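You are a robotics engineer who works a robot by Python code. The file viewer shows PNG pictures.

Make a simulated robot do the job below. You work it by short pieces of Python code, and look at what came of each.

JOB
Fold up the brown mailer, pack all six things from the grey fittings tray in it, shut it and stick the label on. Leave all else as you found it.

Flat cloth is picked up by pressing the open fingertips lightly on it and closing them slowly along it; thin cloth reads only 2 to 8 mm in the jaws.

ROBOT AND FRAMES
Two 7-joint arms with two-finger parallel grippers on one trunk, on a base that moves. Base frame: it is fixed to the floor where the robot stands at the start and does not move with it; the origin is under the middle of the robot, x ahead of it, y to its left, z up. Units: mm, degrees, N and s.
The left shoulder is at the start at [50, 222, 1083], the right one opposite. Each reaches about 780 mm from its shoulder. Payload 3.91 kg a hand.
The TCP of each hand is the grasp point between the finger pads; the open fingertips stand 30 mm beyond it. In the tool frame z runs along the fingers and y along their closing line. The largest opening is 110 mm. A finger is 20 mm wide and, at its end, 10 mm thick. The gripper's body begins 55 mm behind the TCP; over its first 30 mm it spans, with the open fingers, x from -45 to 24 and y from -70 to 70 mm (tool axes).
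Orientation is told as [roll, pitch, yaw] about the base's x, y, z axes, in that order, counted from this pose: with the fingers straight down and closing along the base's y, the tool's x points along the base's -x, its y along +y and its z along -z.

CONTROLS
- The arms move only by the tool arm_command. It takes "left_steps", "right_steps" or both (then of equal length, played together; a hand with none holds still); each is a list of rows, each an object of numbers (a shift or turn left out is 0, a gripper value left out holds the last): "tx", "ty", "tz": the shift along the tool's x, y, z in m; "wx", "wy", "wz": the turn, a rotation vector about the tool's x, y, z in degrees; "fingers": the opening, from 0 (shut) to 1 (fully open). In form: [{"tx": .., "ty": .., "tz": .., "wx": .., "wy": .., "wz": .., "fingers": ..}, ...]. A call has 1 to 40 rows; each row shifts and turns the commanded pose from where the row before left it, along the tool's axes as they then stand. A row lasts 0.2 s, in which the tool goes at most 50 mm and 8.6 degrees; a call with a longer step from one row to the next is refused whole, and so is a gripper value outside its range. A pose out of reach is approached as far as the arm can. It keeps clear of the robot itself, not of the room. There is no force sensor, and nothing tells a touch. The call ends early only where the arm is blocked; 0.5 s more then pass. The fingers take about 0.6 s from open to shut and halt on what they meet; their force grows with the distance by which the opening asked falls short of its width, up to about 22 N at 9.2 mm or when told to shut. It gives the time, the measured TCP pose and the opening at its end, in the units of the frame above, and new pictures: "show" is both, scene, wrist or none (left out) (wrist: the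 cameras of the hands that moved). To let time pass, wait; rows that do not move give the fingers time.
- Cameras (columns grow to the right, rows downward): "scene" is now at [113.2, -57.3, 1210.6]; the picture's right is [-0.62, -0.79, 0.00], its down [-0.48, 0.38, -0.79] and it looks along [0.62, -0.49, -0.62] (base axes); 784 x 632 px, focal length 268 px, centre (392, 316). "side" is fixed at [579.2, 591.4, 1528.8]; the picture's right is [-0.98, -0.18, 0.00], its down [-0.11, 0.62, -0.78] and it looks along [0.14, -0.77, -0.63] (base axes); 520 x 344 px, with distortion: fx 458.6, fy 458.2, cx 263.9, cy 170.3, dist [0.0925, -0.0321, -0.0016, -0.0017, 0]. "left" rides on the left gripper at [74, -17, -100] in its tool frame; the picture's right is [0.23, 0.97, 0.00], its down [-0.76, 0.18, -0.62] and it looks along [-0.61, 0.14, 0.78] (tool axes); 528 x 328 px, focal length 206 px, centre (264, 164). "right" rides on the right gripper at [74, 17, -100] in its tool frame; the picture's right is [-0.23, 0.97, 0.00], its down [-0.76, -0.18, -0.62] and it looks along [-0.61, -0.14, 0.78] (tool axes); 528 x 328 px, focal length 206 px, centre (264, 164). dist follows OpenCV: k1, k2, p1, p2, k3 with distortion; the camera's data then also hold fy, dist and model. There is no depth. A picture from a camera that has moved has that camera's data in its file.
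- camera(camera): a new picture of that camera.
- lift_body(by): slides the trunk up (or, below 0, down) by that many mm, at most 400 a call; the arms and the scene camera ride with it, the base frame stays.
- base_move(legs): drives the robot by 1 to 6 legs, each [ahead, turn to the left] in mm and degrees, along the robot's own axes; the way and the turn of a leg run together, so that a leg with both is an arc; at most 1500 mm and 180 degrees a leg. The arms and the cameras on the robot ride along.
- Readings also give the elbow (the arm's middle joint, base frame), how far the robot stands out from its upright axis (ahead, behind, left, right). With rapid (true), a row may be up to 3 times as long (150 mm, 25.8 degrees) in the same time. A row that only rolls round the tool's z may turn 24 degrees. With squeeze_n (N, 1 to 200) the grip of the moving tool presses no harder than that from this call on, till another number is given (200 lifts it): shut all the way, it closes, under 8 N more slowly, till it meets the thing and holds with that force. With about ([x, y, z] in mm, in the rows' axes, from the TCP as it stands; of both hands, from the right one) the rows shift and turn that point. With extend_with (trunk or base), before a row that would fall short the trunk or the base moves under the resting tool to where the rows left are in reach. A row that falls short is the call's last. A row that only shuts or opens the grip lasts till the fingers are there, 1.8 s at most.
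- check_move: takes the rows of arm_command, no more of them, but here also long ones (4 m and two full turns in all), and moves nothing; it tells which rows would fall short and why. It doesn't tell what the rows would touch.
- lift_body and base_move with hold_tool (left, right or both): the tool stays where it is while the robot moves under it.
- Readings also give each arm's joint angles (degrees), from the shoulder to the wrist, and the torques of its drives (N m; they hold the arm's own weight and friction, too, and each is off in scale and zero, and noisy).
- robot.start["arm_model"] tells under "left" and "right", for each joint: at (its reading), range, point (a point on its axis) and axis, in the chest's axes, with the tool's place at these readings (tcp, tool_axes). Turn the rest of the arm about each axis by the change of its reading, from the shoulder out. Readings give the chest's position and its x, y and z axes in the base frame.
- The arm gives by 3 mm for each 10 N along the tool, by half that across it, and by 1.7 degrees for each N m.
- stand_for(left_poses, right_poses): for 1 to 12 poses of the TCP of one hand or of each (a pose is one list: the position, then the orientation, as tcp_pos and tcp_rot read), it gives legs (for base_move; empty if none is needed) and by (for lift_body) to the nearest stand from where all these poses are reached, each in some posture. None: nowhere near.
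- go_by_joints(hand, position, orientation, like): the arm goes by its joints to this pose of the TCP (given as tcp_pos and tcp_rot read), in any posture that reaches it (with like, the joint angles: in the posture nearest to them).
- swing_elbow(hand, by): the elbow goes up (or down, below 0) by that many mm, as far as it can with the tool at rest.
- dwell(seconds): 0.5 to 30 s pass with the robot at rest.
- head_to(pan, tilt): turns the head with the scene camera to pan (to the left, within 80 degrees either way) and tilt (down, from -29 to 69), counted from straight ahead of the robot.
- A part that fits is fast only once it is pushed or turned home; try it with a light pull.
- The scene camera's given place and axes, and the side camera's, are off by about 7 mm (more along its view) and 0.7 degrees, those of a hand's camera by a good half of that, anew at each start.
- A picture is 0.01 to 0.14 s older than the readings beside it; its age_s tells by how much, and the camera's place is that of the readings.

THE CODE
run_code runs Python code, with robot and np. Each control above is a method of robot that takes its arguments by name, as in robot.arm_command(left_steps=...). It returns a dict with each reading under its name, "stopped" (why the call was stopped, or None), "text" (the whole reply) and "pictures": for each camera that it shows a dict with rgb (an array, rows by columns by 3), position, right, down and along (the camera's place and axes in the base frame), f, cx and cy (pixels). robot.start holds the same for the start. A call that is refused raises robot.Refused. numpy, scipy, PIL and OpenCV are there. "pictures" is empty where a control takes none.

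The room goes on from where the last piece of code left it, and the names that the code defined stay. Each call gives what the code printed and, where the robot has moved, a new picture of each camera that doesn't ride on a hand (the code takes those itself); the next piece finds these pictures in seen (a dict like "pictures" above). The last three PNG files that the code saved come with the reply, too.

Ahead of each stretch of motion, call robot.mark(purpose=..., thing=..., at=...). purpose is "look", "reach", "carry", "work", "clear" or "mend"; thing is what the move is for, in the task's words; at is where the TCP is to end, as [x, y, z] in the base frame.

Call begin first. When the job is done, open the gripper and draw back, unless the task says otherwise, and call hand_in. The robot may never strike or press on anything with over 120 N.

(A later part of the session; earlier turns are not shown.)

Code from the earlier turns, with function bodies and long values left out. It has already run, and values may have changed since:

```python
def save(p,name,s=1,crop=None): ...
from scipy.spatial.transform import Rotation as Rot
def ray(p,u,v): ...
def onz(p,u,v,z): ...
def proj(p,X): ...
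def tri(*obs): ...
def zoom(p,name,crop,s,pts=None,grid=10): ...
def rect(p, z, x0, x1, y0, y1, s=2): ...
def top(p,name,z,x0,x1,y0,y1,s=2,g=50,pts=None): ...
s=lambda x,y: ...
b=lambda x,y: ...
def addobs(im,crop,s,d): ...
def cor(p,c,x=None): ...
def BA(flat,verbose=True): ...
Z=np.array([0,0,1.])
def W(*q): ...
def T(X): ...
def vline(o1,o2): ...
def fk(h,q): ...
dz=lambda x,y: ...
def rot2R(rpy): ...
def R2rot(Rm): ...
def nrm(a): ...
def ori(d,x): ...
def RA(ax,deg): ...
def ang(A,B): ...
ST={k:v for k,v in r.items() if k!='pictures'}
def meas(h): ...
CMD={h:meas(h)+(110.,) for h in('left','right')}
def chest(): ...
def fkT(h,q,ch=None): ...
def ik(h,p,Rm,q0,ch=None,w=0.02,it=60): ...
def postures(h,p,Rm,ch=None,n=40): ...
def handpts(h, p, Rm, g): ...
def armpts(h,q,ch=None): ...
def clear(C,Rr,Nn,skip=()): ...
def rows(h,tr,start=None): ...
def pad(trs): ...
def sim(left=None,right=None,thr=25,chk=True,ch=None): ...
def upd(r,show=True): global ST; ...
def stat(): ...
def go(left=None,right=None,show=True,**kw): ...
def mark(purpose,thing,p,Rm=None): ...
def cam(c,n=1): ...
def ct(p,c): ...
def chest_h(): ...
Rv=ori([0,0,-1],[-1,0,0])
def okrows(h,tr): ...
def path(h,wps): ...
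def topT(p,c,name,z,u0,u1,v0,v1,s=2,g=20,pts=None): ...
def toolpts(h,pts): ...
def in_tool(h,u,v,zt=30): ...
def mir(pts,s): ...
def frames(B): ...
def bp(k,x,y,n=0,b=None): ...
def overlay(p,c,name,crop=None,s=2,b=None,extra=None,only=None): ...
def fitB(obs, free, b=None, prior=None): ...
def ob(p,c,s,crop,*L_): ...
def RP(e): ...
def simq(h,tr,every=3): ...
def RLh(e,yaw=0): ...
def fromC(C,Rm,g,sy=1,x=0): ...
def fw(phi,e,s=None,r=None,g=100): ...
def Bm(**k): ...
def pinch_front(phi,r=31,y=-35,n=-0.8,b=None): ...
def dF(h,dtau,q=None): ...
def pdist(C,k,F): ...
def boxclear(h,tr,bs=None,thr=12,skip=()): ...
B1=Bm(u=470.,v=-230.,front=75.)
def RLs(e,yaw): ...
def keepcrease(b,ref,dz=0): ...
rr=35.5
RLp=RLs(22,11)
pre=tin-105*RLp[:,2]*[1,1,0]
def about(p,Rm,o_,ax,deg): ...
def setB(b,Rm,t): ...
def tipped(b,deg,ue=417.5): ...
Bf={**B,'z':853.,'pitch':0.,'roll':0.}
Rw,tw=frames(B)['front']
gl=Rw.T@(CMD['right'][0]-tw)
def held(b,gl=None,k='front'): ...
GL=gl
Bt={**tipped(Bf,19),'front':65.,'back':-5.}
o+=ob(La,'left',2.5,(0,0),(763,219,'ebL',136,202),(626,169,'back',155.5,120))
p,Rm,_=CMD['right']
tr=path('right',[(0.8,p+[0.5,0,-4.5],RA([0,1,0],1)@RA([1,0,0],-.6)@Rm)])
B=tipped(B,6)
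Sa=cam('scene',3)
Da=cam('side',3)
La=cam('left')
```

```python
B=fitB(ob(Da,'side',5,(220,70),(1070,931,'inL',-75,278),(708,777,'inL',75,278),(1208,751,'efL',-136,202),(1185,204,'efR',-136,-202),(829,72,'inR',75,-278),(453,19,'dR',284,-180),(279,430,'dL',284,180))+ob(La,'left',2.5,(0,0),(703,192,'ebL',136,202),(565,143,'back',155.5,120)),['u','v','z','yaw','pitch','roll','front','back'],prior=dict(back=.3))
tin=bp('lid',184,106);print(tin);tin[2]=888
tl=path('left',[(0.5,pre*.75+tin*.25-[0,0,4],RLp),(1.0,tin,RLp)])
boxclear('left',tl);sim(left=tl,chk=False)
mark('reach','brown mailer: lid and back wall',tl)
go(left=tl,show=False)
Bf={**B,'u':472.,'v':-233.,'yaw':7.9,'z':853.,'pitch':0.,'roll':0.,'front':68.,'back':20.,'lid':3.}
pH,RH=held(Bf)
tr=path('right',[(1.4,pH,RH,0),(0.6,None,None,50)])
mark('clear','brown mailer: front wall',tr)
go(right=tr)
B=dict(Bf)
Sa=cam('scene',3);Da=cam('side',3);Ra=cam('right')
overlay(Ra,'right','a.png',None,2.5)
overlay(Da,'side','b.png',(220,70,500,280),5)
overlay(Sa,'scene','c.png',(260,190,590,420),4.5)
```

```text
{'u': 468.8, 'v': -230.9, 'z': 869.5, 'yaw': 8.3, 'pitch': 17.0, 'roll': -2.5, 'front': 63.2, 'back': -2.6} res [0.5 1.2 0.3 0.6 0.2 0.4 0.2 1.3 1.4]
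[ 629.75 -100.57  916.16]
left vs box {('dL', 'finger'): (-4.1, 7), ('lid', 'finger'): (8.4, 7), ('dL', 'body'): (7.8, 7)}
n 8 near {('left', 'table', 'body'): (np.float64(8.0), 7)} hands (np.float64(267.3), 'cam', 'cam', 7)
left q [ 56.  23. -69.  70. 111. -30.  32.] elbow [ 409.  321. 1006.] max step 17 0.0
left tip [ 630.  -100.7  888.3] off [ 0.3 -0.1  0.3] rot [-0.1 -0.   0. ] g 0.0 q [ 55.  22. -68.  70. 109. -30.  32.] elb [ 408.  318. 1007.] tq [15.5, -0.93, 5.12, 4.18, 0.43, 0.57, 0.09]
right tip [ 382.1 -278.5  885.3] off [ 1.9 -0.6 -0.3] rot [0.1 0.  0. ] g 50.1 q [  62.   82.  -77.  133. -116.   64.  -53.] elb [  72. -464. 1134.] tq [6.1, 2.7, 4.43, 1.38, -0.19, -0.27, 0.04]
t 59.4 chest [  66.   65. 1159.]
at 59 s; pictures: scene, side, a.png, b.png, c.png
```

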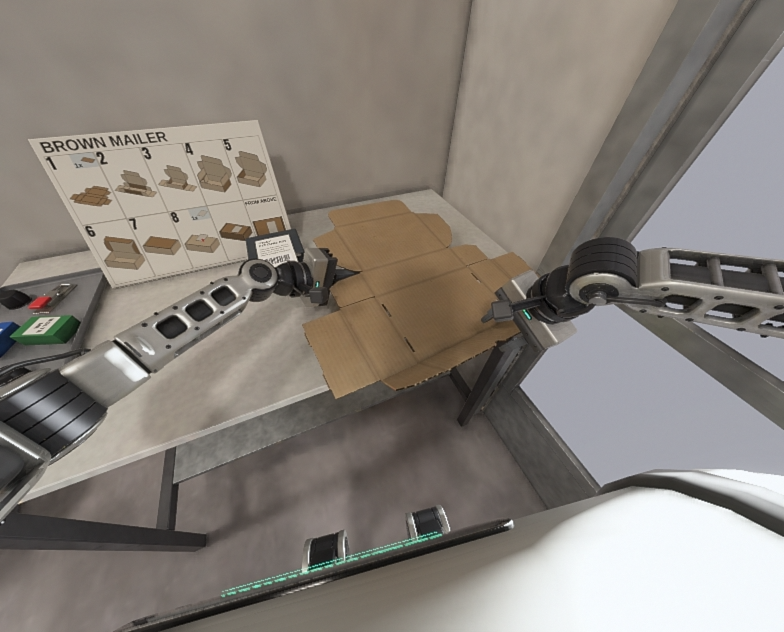

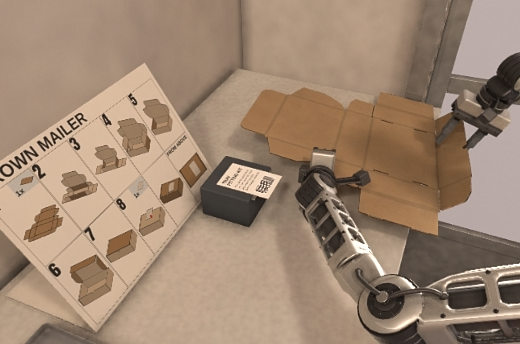

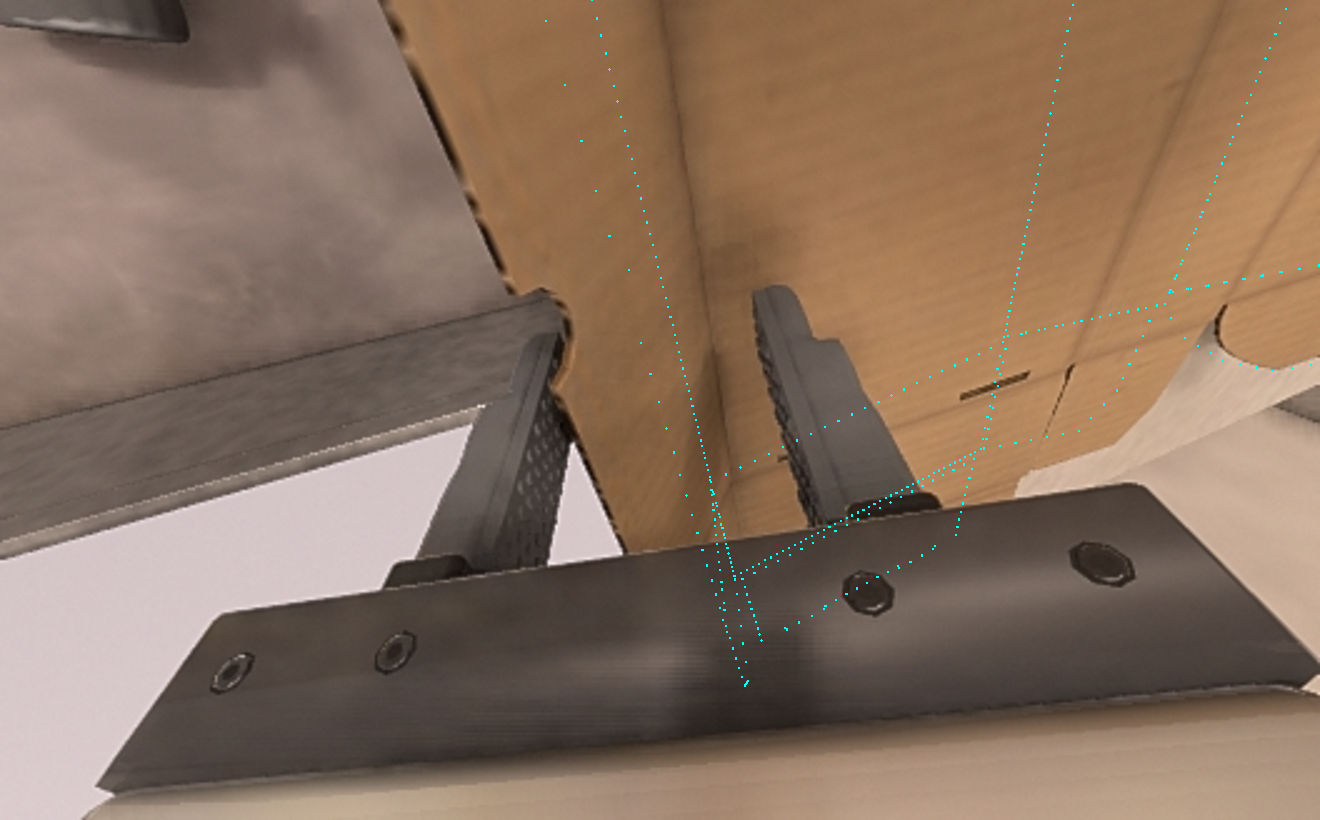

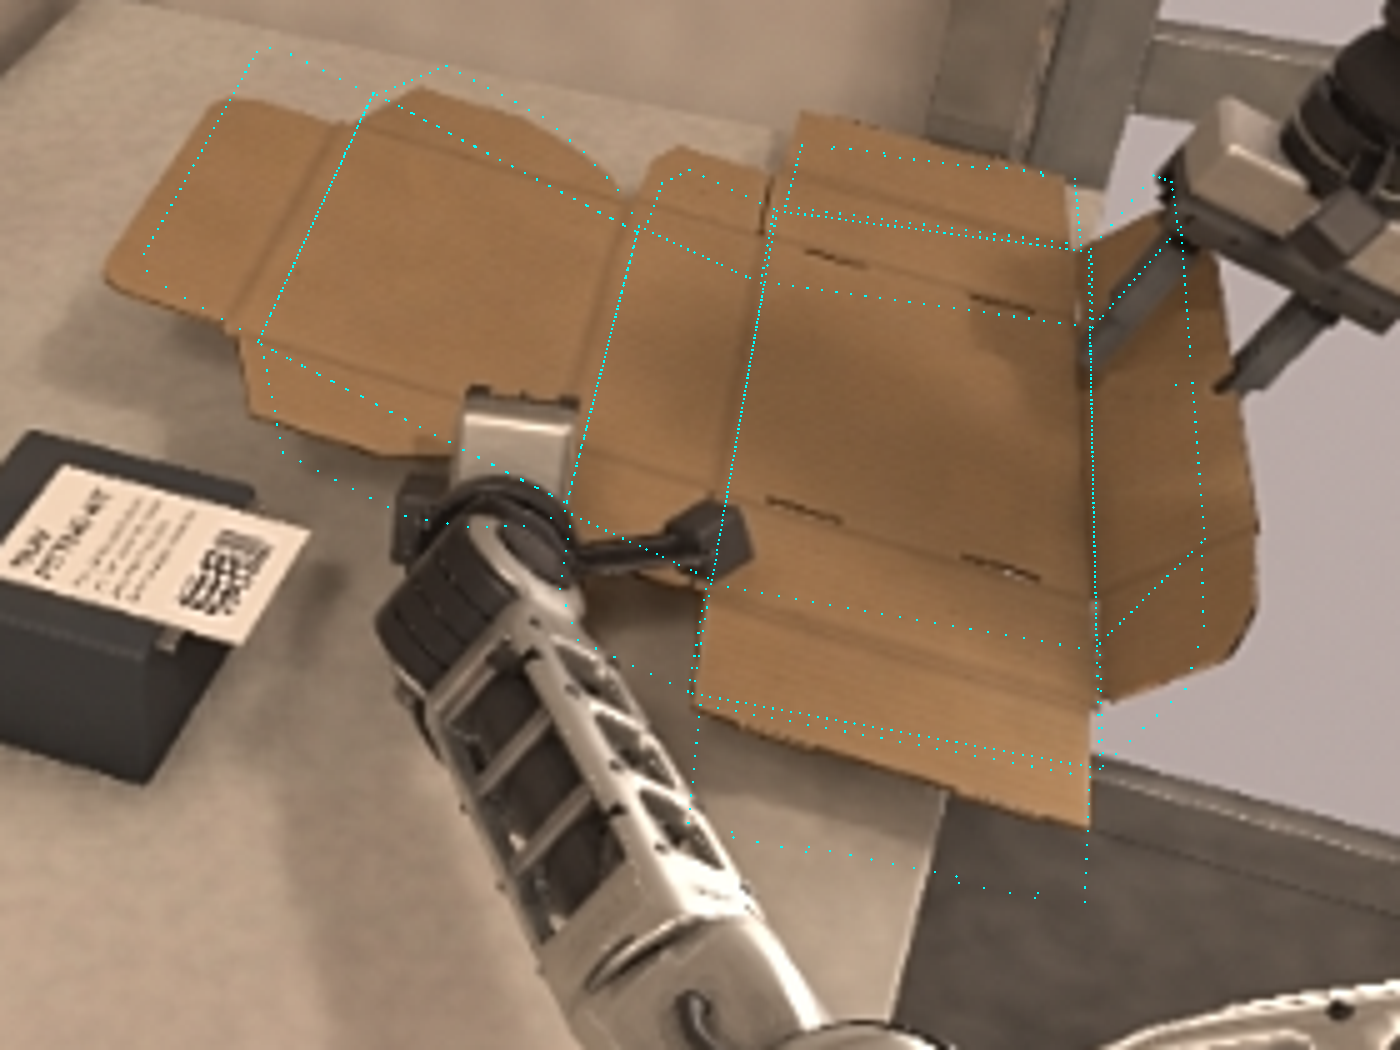

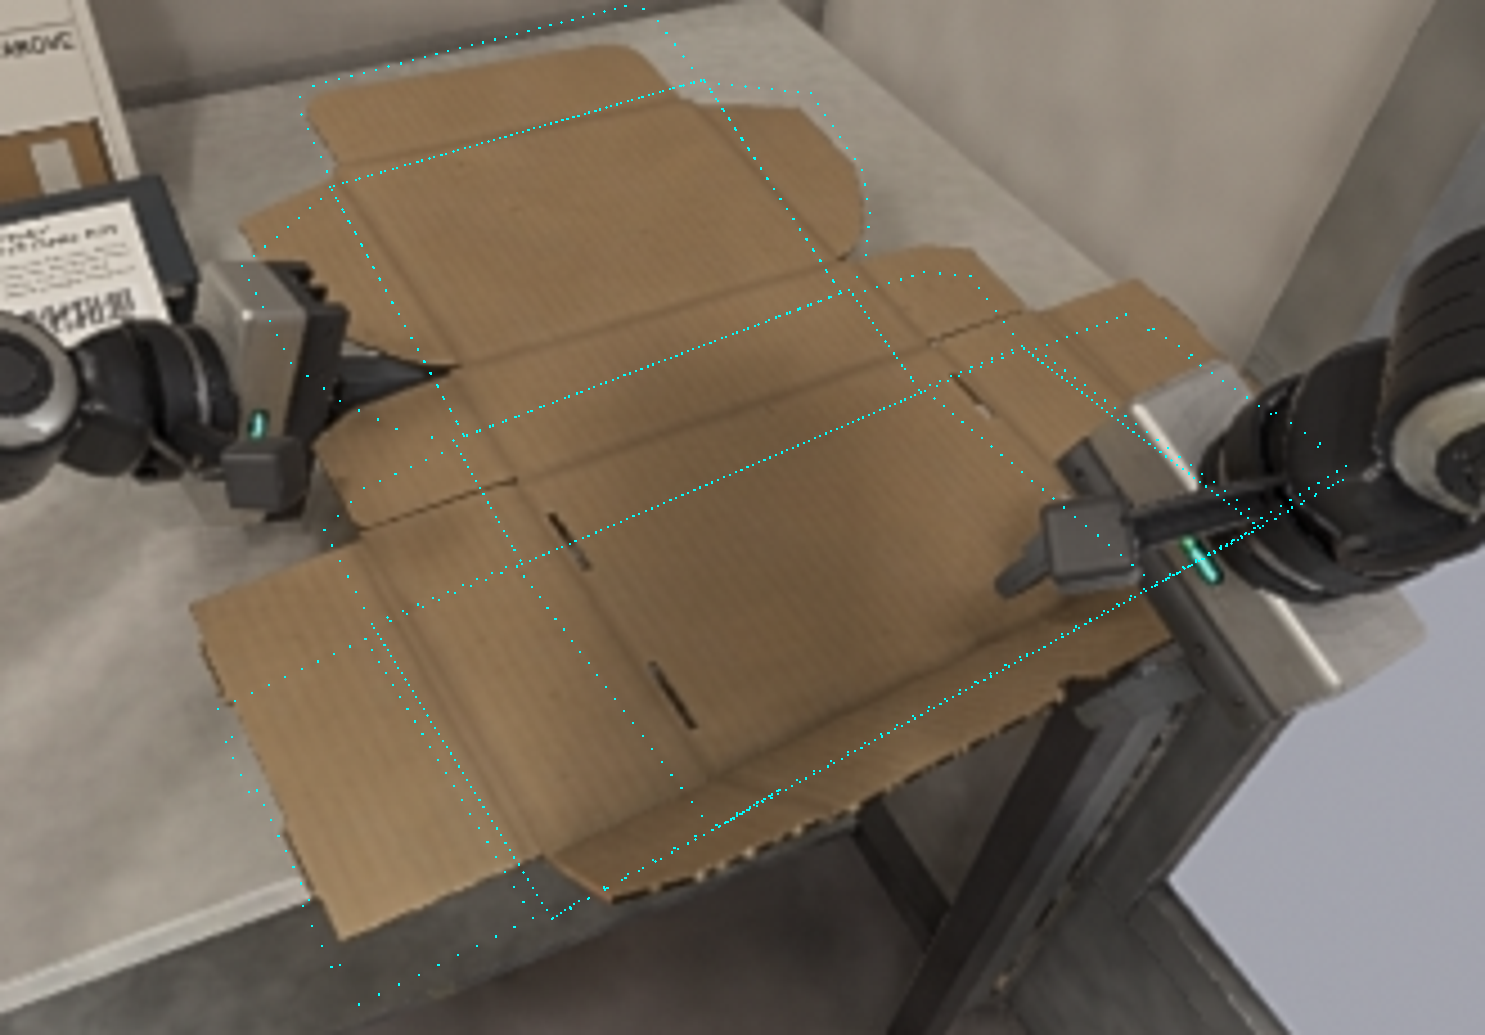

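```python
o=ob(Sa,'scene',4.5,(260,190),(340,940,'inL',-75,278),(191,607,'inL',75,278),(612,901,'efL',-136,202),(1138,280,'inR',75,-278),(800,108,'dR',284,-180),(238,223,'dL',284,180),(518,481,'base',83,125),(926,343,'base',83,-125),(313,452,'ebL',136,202),(845,258,'back',155.5,-120))
o+=ob(Da,'side',5,(220,70),(1089,828,'inL',-75,278),(694,707,'inL',75,278),(1235,657,'efL',-136,202),(802,112,'inR',75,-278),(1064,175,'inR',-75,-278),(423,87,'dR',284,-180),(250,415,'dL',284,180))
o+=ob(Ra,'right',2.5,(0,0),(513,295,'front',-153.5,11),(556,390,'front',-153.5,-11),(1072,365,'base',83,-125),(1226,306,'back',155.5,-120))
B=fitB(o,['u','v','z','yaw','pitch','roll','front','back','lid','dL'],prior=dict(back=.1,lid=.1,dL=.1))
boxclear('right',[CMD['right']]);boxclear('left',[CMD['left']])
print(bp('inR',-75,-278),bp('inR',75,-278),bp('base',-82,-128),bp('base',-82,128))
```

```text
{'u': 477.6, 'v': -233.9, 'z': 881.2, 'yaw': 7.1, 'pitch': 8.2, 'roll': 4.1, 'front': 51.2, 'back': 1.3, 'lid': -1.0, 'dL': 4.2} res [0.4 0.8 0.9 0.7 0.6 0.3 0.  1.  1.1 0.4 0.3 0.5 0.8 0.3 1.3 1.1 0.2 0.2 0.6 0.5 1.1]
right vs box {('front', 'finger'): (7.5, 0)}
left vs box {('ebL', 'finger'): (7.8, 0), ('ebL', 'body'): (5.1, 0), ('dL', 'finger'): (7.5, 0)}
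[ 441.21 -517.87  850.79] [ 588.53 -499.44  872.17] [ 414.24 -370.46  860.41] [ 379.96 -117.41  878.52]
at 59 s; pictures: none, as the robot has not moved
```

```python
def Rhold(lean,yaw): return RA(Z,yaw)@RA([0,1,0],-lean)@Rv
Bf={**B,'u':476.,'v':-233.,'z':853.,'pitch':0.,'roll':0.,'back':28.}
RHd=Rhold(35,7.1);ph=bp('base',-6,25,b=Bf)
p,Rm,_=CMD['right']
tr=path('right',[(0.8,p+[-8,0,58],Rm,50),(2.4,ph+[-12,-8,75],RHd,100),(1.0,ph+[0,0,22],RHd,100),(1.2,ph+[0,0,-5],RHd,100)])
simq('right',tr,4);sim(right=tr);boxclear('right',tr[:-8],skip=['base']);boxclear('right',tr[-1:],Bf,skip=['base'])
```

```text
right slowed 1.43
0 [ 379. -278.  893.] [  63.   82.  -77.  134. -115.   65.  -54.] elb [  68. -460. 1136.] 0.0
4 [ 373. -278.  941.] [  69.   85.  -72.  137. -105.   71.  -55.] elb [  59. -461. 1148.] 0.0
8 [ 379. -273.  943.] [  69.   83.  -72.  137. -107.   72.  -61.] elb [  67. -461. 1145.] 0.0
12 [ 399. -258.  941.] [  69.   78.  -73.  138. -115.   72.  -80.] elb [  91. -460. 1136.] 0.0
16 [ 425. -238.  937.] [  69.   74.  -76.  137. -123.   69. -106.] elb [ 114. -457. 1127.] 0.0
20 [ 448. -222.  932.] [  70.   70.  -79.  134. -127.   66. -125.] elb [ 133. -452. 1120.] 0.0
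24 [ 459. -214.  919.] [  69.   67.  -80.  132. -130.   65. -127.] elb [ 146. -448. 1113.] 0.0
28 [ 466. -209.  883.] [  65.   64.  -83.  128. -136.   62. -125.] elb [ 155. -443. 1097.] 0.0
32 [ 467. -209.  863.] [  62.   63.  -84.  126. -140.   60. -124.] elb [ 156. -441. 1089.] 0.0
36 [ 467. -209.  850.] [  61.   62.  -85.  125. -142.   58. -124.] elb [ 156. -439. 1084.] 0.0
38 [ 467. -209.  848.] [  60.   62.  -85.  125. -143.   58. -124.] elb [ 156. -439. 1083.] 0.0
n 39 near {('right', 'table', 'finger'): (np.float64(-5.0), 37)} hands (np.float64(144.5), 'cam', 'body', 32)
right q [  60.   62.  -85.  125. -143.   58. -124.] elbow [ 156. -439. 1083.] max step 14 8.2
every row is in reach
right vs box {('front', 'finger'): (-0.1, 2), ('front', 'cam'): (1.9, 30)}
right vs box {('front', 'cam'): (1.7, 0)}
at 59 s; pictures: scene, side
```

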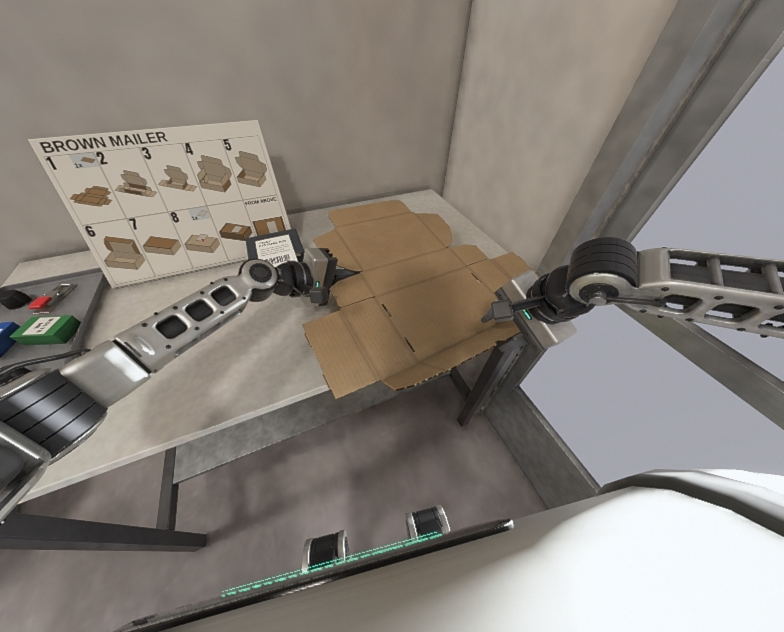

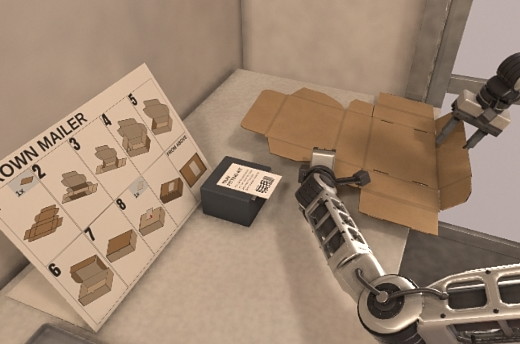

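```python
RHd=Rhold(33,7.1);ph=bp('base',-7,25,b=Bf)
tr=path('right',[(0.6,p+[-24,-3,52],Rm,50),(2.6,ph+[-12,-8,78],RHd,100),(0.7,ph+[0,0,24],RHd,100),(0.9,ph+[0,0,-5],RHd,100)])
boxclear('right',tr[:-8],skip=['base'])
mark('reach','brown mailer: base',tr)
go(right=tr)
B=dict(Bf)
Sa=cam('scene',3);Da=cam('side',3);Ra=cam('right')
overlay(Ra,'right','a.png',None,2.5)
overlay(Da,'side','b.png',(220,50,500,280),5)
overlay(Sa,'scene','c.png',(260,170,590,420),4.5)
```

```text
right slowed 1.33
right vs box {('front', 'finger'): (5.2, 10)}
left tip [ 628.1 -100.6  885.5] off [-1.6  0.  -2.5] rot [ 0.2  0.  -0.1] g 0.0 q [ 55.  22. -68.  70. 109. -30.  32.] elb [ 406.  320. 1001.] tq [19.63, -0.66, 8.41, 4.75, 0.93, 1.64, 0.1]
right tip [ 468.6 -209.   862. ] off [ 2.6  0.  14. ] rot [-0.4 -1.5 -0.1] g 100.2 q [  61.   62.  -82.  125. -140.   61. -126.] elb [ 160. -438. 1084.] tq [-1.86, 1.01, -3.73, 0.09, 1.86, 0.3, 0.17]
t 66.1 chest [  64.   64. 1161.]
at 66 s; pictures: scene, side, a.png, b.png, c.png
```

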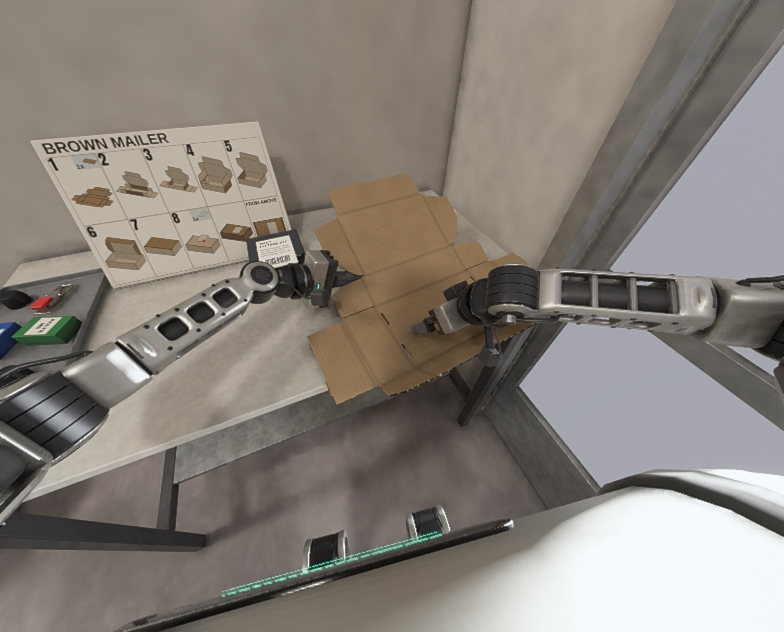

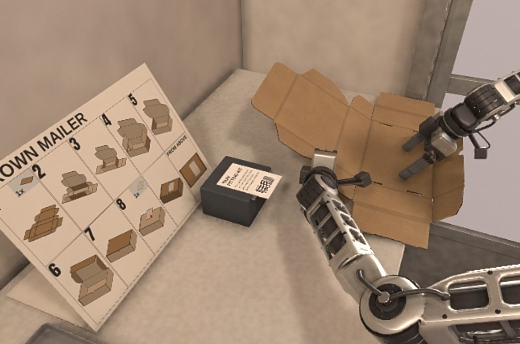

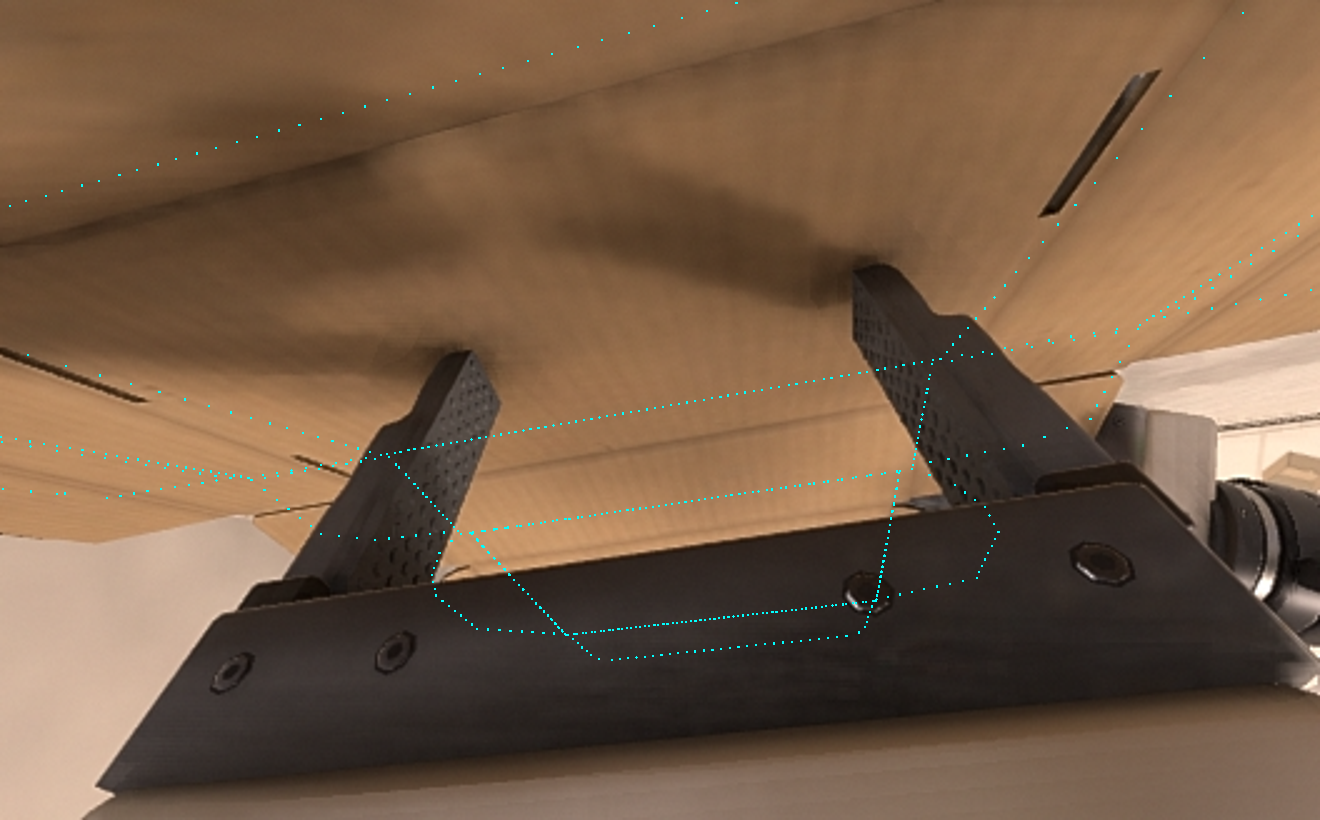

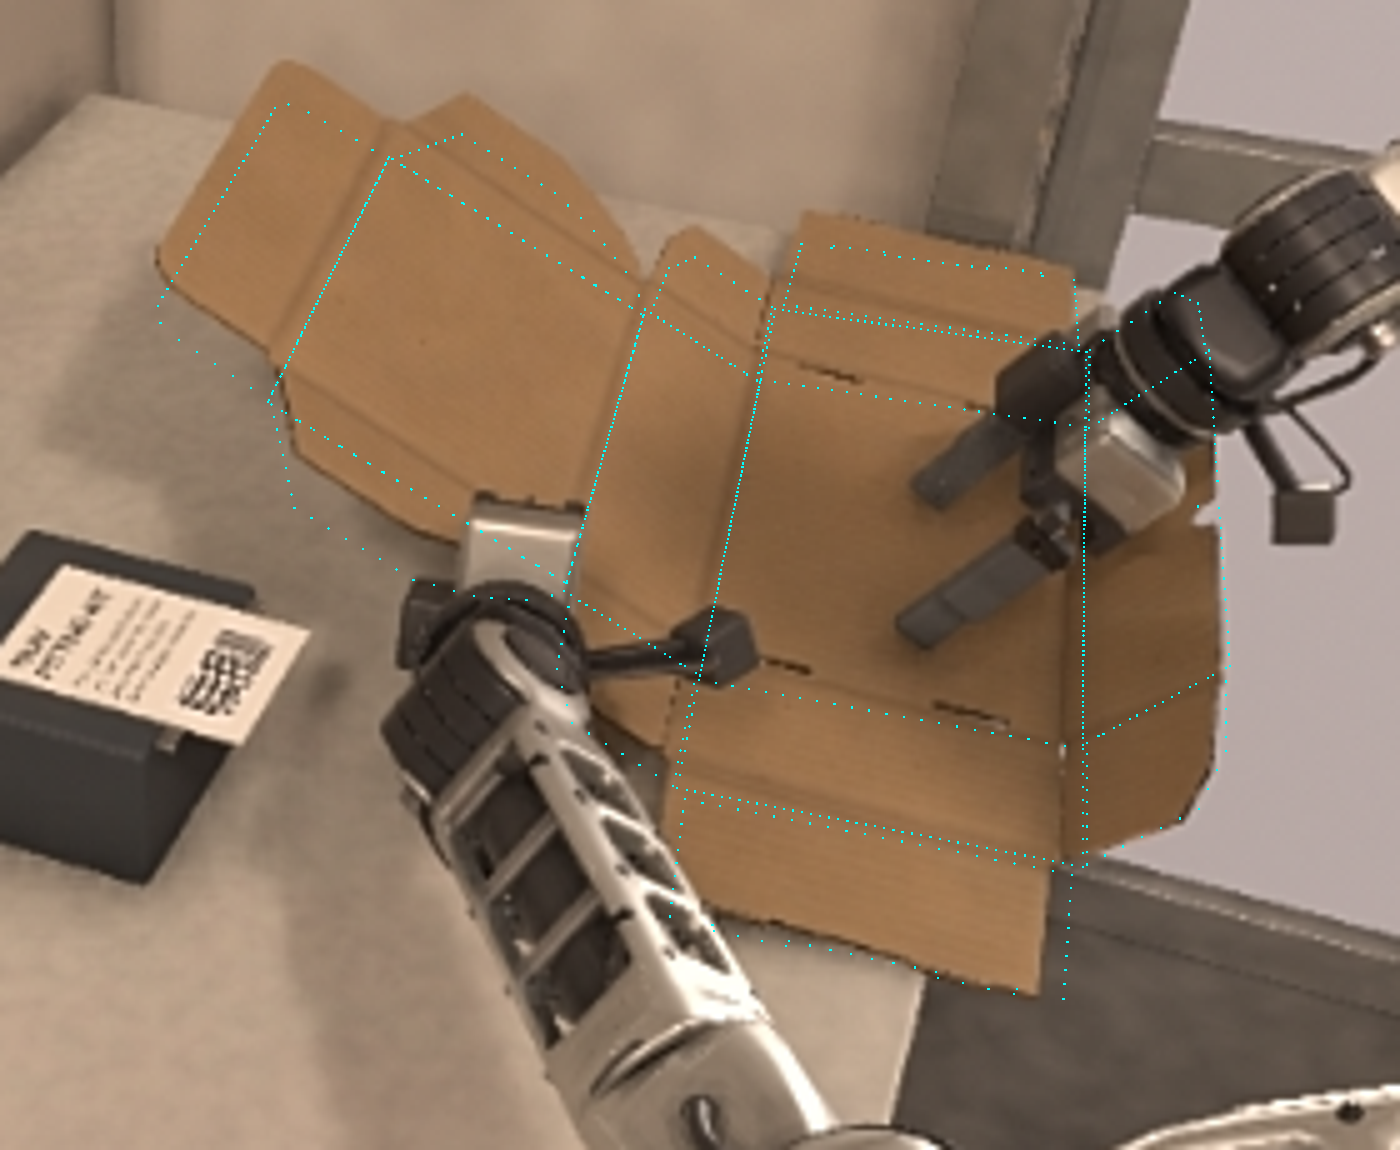

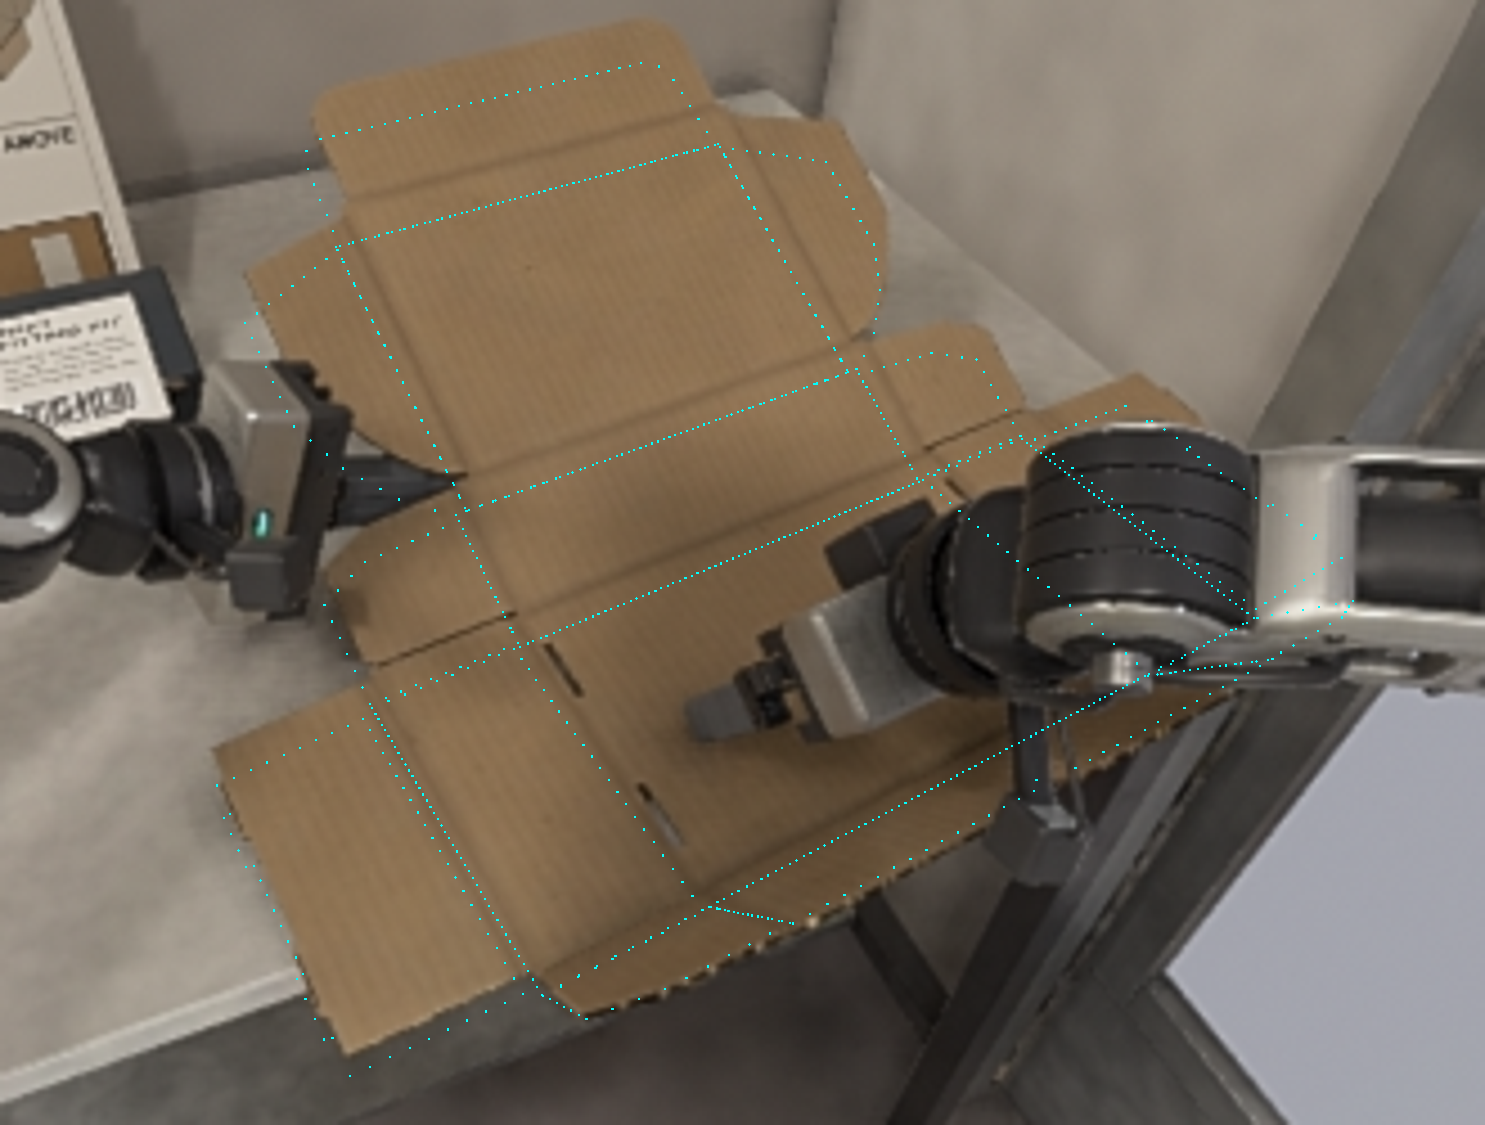

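```python
o=ob(Sa,'scene',4.5,(260,170),(346,1055,'inL',-75,278),(212,749,'inL',75,278),(585,1017,'efL',-136,202),(1137,373,'inR',75,-278),(838,123,'dR',284,-180),(244,273,'dL',284,180),(516,613,'base',83,125),(923,448,'base',83,-125),(467,475,'back',155.5,120),(862,338,'back',155.5,-120))
o+=ob(Da,'side',5,(220,50),(1038,993,'inL',-75,278),(1183,822,'efL',-136,202),(803,211,'inR',75,-278),(1074,268,'inR',-75,-278),(465,93,'dR',284,-180),(296,452,'dL',284,180))
o+=ob(Ra,'right',2.5,(0,0),(1100,142,'base',-43,122),(1117,373,'base',82,202),(251,516,'base',82,-202))
B=fitB(o,['u','v','z','yaw','pitch','roll','front','back','lid','dL'],prior=dict(back=.03,lid=.03,dL=.03))
print('left F',dF('left',np.array(ST['left_joint torques'])-[15.5,-0.93,5.12,4.18,0.43,0.57,0.09]))
Rl,tl_=frames(B)['lid'];print('left tip in lid frame',Rl.T@(meas('left')[0]-tl_))
Rl,tl_=frames(B)['base'];print('right tip in base frame',Rl.T@(meas('right')[0]-tl_))
print([bp('base',x,y).round(1) for x,y in[(-82,-128),(-82,128),(82,-128),(82,128)]])
```

```text
{'u': 481.3, 'v': -234.5, 'z': 860.5, 'yaw': 6.5, 'pitch': 6.6, 'roll': -0.5, 'front': 51.9, 'back': 24.8, 'lid': -4.3, 'dL': 10.8} res [0.8 0.6 0.6 0.9 0.2 0.2 0.3 0.5 0.5 0.5 0.8 0.5 0.4 1.6 0.1 0.1 2.7 7.2 3.2]
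left F [-1.67 -1.62 -7.1 ]
left tip in lid frame [160.57 116.26 -27.02]
right tip in base frame [-9.48 26.71  2.88]
[array([ 414.8, -370.9,  852.2]), array([ 385.9, -116.6,  850. ]), array([ 576.7, -352.4,  871.1]), array([547.8, -98. , 868.9])]
at 66 s; pictures: none, as the robot has not moved
```

```python
def handpts(h,p,Rm,g):
    S=[];o=p-30*Rm[:,2]
    for sy in(-1,1):
        for z,t in((25,10),(15,10),(3,14),(-10,15),(-25,16),(-38,19),(-50,20)):
            for x in(-5,5):
                S.append(([x,sy*(g/2+5),z],5,'finger'))
                if t>10:S.append(([x,sy*(g/2+t-5),z],5,'finger'))
    for y in np.linspace(-60,60,7):
        for x in(-35,-10,14):
            for z in(-65,-85,-100):S.append(([x,y,z],10,'body'))
    S+=[([0,0,-130],46,'flange'),([0,0,-190],56,'wrist'),([83,-19 if h=='left' else 19,-112],28,'cam')]
    return np.array([o+Rm@np.array(a) for a,_,_ in S]),np.array([a[1] for a in S],float),[a[2] for a in S]
def touch(h,b,k,x,y,Rm,g=0,ks=None,side=-1,gap=0):
    # tip placed on the outer (side=-1) or inner face of panel k, just touching any of the panels ks
    F=frames(b);Rk,tk=F[k]
    for d in np.arange(70,-10,-.5):
        p=tk+Rk@np.array([x,y,-1.5+side*d]);C,Rr,Nn=handpts(h,p,Rm,g)
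        ds=[(pdist(C+1.5*F[kk][0][:,2],kk,F)-Rr-1.5) for kk in(ks or[k])];m=[a.min() for a in ds]
        if min(m)<=gap:
            i=int(np.argmin(m));return p,(round(d),(ks or[k])[i],Nn[ds[i].argmin()])
    return p,None
Bf={**B,'u':483.,'v':-234.5,'z':853.,'pitch':0.,'roll':0.,'lid':0.,'dL':0.}
KS=['back','lid','dL','ebL'];wp=[];bs=[]
for dt,phi,x,y,e,yw in[(0.9,42,205,108,18,9),(0.8,58,230,108,12,4),(0.8,76,232,106,10,-4),(0.8,96,225,102,12,-12)]:
    b={**Bf,'back':phi};Rm=RLs(e,yw);p,i=touch('left',b,'lid',x,y,Rm,0,KS);print(phi,p.round(0),i);wp.append((dt,p,Rm,0))
tl=path('left',wp);simq('left',tl,4)
p,Rm,g=CMD['right'];tr=path('right',[(0.6,p+[0,0,-2.5],Rm,g)])
sim(tl,tr)
```

```text
42 [ 691. -102.  882.] (70, 'dL', 'body')
58 [ 675. -104.  950.] (52, 'dL', 'body')
76 [ 601. -114.  995.] (12, 'lid', 'finger')
96 [ 549. -124.  996.] (10, 'lid', 'finger')
0 [ 641. -101.  887.] [ 55.  20. -65.  65. 112. -33.  27.] elb [ 406.  309. 1002.] 0.0
4 [ 690. -102.  883.] [ 58.   7. -53.  36. 122. -48.   3.] elb [ 413.  245. 1012.] 0.0
8 [ 673. -104.  954.] [ 59.  12. -52.  47. 124. -51.   8.] elb [ 419.  269. 1019.] 0.0
12 [ 599. -115.  995.] [ 56.  19. -55.  69. 123. -49.  18.] elb [ 413.  306. 1012.] 0.0
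16 [ 549. -124.  996.] [ 57.  20. -58.  75. 122. -52.  21.] elb [ 413.  309. 1013.] 0.0
n 17 near {('left', 'table', 'body'): (np.float64(-5.3), 4), ('left', 'label', 'body'): (np.float64(-10.0), 3), ('right', 'table', 'finger'): (np.float64(-5.0), 0), ('left', 'label', 'flange'): (np.float64(-26.6), 4), ('left', 'label', 'wrist'): (np.float64(-20.1), 4), ('left', 'disp', 'body'): (np.float64(0.7), 4), ('left', 'table', 'finger'): (np.float64(24.2), 3), ('left', 'disp', 'flange'): (np.float64(7.1), 4), ('left', 'disp', 'wrist'): (np.float64(9.9), 4)} hands (np.float64(109.1), 'finger', 'body', 16)
left q [ 57.  20. -58.  75. 122. -52.  21.] elbow [ 413.  309. 1013.] max step 24 2.5
right q [  59.   61.  -83.  124. -140.   60. -126.] elbow [ 159. -437. 1081.] max step 1 0.0
every row is in reach
at 66 s; pictures: scene, side
```

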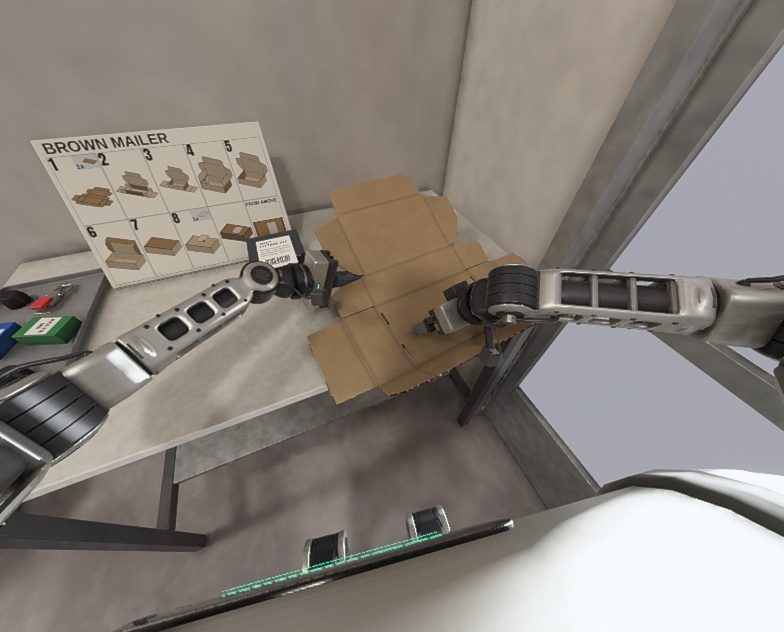

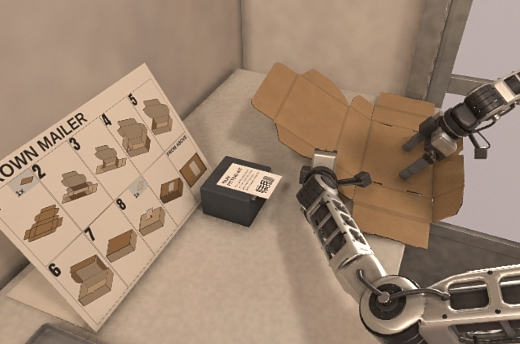

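```python
wp=[];bs=[]
for dt,phi,x,y,e,yw in[(0.9,45,200,113,13,10),(0.8,60,226,112,7,4),(0.8,78,232,108,7,-4),(0.8,96,225,102,12,-12)]:
    b={**Bf,'back':phi};Rm=RLs(e,yw);p,i=touch('left',b,'lid',x,y,Rm,0,KS);print(phi,p.round(0),i);wp.append((dt,p,Rm,0));boxclear('left',[(p,Rm,0)],b)
tl=path('left',wp);simq('left',tl,4)
sim(tl,tr,chk=False)
```

```text
45 [685. -98. 886.] (70, 'dL', 'body')
left vs box {('dL', 'body'): (1.2, 0)}
60 [ 641. -104.  967.] (19, 'dL', 'finger')
left vs box {('lid', 'finger'): (8.6, 0), ('dL', 'finger'): (2.6, 0), ('dL', 'body'): (11.5, 0)}
78 [ 596. -113.  997.] (12, 'lid', 'finger')
left vs box {('lid', 'finger'): (2.8, 0), ('dL', 'finger'): (4.3, 0), ('dL', 'body'): (9.1, 0)}
96 [ 549. -124.  996.] (10, 'lid', 'finger')
left vs box {('lid', 'finger'): (2.8, 0), ('dL', 'finger'): (6.1, 0)}
0 [ 641. -100.  887.] [ 54.  20. -64.  65. 112. -33.  26.] elb [ 405.  310. 1000.] 0.0
4 [684. -98. 887.] [ 53.   9. -50.  40. 124. -46.  -1.] elb [403. 256. 994.] 0.0
8 [ 638. -104.  970.] [ 53.  17. -51.  63. 124. -44.  11.] elb [403. 299. 996.] 0.0
12 [ 594. -113.  997.] [ 54.  19. -53.  70. 125. -48.  16.] elb [ 407.  308. 1002.] 0.0
16 [ 549. -124.  996.] [ 57.  20. -58.  75. 122. -51.  21.] elb [ 413.  310. 1013.] 0.0
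n 17 near {('left', 'table', 'body'): (np.float64(-10.0), 4), ('left', 'label', 'body'): (np.float64(-9.8), 5), ('right', 'table', 'finger'): (np.float64(-5.0), 0), ('left', 'label', 'flange'): (np.float64(-17.4), 4), ('left', 'label', 'wrist'): (np.float64(-14.6), 4), ('left', 'disp', 'body'): (np.float64(7.8), 4), ('left', 'disp', 'flange'): (np.float64(16.6), 4), ('left', 'disp', 'wrist'): (np.float64(17.1), 4)} hands (np.float64(109.1), 'finger', 'body', 16)
left q [ 57.  20. -58.  75. 122. -51.  21.] elbow [ 413.  310. 1013.] max step 28 2.9
right q [  59.   61.  -83.  124. -140.   60. -126.] elbow [ 159. -437. 1081.] max step 1 0.0
at 66 s; pictures: none, as the robot has not moved
```

```python
def touch(h,b,k,x,y,Rm,g=0,ks=None,side=-1,gap=0,d0=45):
    F=frames(b);Rk,tk=F[k]
    for d in np.arange(d0,-10,-.5):
        p=tk+Rk@np.array([x,y,-1.5+side*d]);C,Rr,Nn=handpts(h,p,Rm,g);m_=np.array(Nn)=='finger';C=C[m_];Rr=Rr[m_]
        m=[(pdist(C+1.5*F[kk][0][:,2],kk,F)-Rr-1.5).min() for kk in(ks or[k])]
        if min(m)<=gap:return p,(round(d),(ks or[k])[int(np.argmin(m))])
    return p,None
wp=[];bs=[]
for dt,phi,x,y,e,yw in[(0.9,46,192,112,13,11),(0.8,61,224,112,7,5),(0.8,78,232,108,7,-4),(0.8,96,225,102,12,-12)]:
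    b={**Bf,'back':phi};Rm=RLs(e,yw);p,i=touch('left',b,'lid',x,y,Rm,0,KS);print(phi,p.round(0),i);wp.append((dt,p,Rm,0));boxclear('left',[(p,Rm,0)],b)
tl=path('left',wp)
sim(tl,tr,chk=False)
```

```text
46 [ 652. -102.  908.] (33, 'dL')
left vs box {('dL', 'finger'): (2.7, 0), ('dL', 'body'): (3.6, 0)}
61 [ 639. -104.  967.] (20, 'dL')
left vs box {('lid', 'finger'): (9.5, 0), ('dL', 'finger'): (2.9, 0), ('dL', 'body'): (10.5, 0)}
78 [ 596. -113.  997.] (12, 'lid')
left vs box {('lid', 'finger'): (2.8, 0), ('dL', 'finger'): (4.3, 0), ('dL', 'body'): (9.1, 0)}
96 [ 549. -124.  996.] (10, 'lid')
left vs box {('lid', 'finger'): (2.8, 0), ('dL', 'finger'): (6.1, 0)}
n 17 near {('left', 'table', 'body'): (np.float64(6.5), 1), ('right', 'table', 'finger'): (np.float64(-5.0), 0), ('left', 'label', 'body'): (np.float64(12.0), 5), ('left', 'label', 'flange'): (np.float64(20.0), 4)} hands (np.float64(109.1), 'finger', 'body', 16)
left q [ 57.  20. -58.  75. 122. -51.  21.] elbow [ 413.  309. 1013.] max step 16 2.9
right q [  59.   61.  -83.  124. -140.   60. -126.] elbow [ 159. -437. 1081.] max step 1 0.0
at 66 s; pictures: none, as the robot has not moved
```

```python
wp=[]
for dt,phi,x,y,e,yw in[(0.9,47,187,112,13,12),(0.8,63,220,112,7,6),(0.8,80,232,108,7,-3)]:
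    b={**Bf,'back':phi};Rm=RLs(e,yw);p,i=touch('left',b,'lid',x,y,Rm,0,KS);wp.append((dt,p,Rm,0))
tl=path('left',wp)
mark('work','brown mailer: back wall',tl)
go(tl,tr)
B={**Bf,'back':74.,'lid':12.}
Sa=cam('scene',3);Da=cam('side',3);Ra=cam('right')
overlay(Ra,'right','a.png',None,2.5)
overlay(Da,'side','b.png',(220,0,500,280),4)
overlay(Sa,'scene','c.png',(260,120,590,420),4)
```

```text
left tip [ 590.6 -111.9 1001.2] off [-0.2  1.5  2.7] rot [-0.3 -0.3 -0.1] g 0.0 q [ 54.  21. -54.  74. 124. -45.  18.] elb [ 407.  313. 1000.] tq [14.56, -1.26, 4.01, 4.77, 0.85, -0.1, -0.04]
right tip [ 471.9 -209.4  859. ] off [ 5.9 -0.3 13.5] rot [ 0.1 -1.5 -0.8] g 100.4 q [  62.   62.  -84.  125. -140.   60. -124.] elb [ 161. -437. 1088.] tq [-1.49, 0.12, -3.84, 1.59, 1.95, 0.65, -0.17]
t 69.2 chest [  65.   66. 1157.]
at 69 s; pictures: scene, side, a.png, b.png, c.png
```

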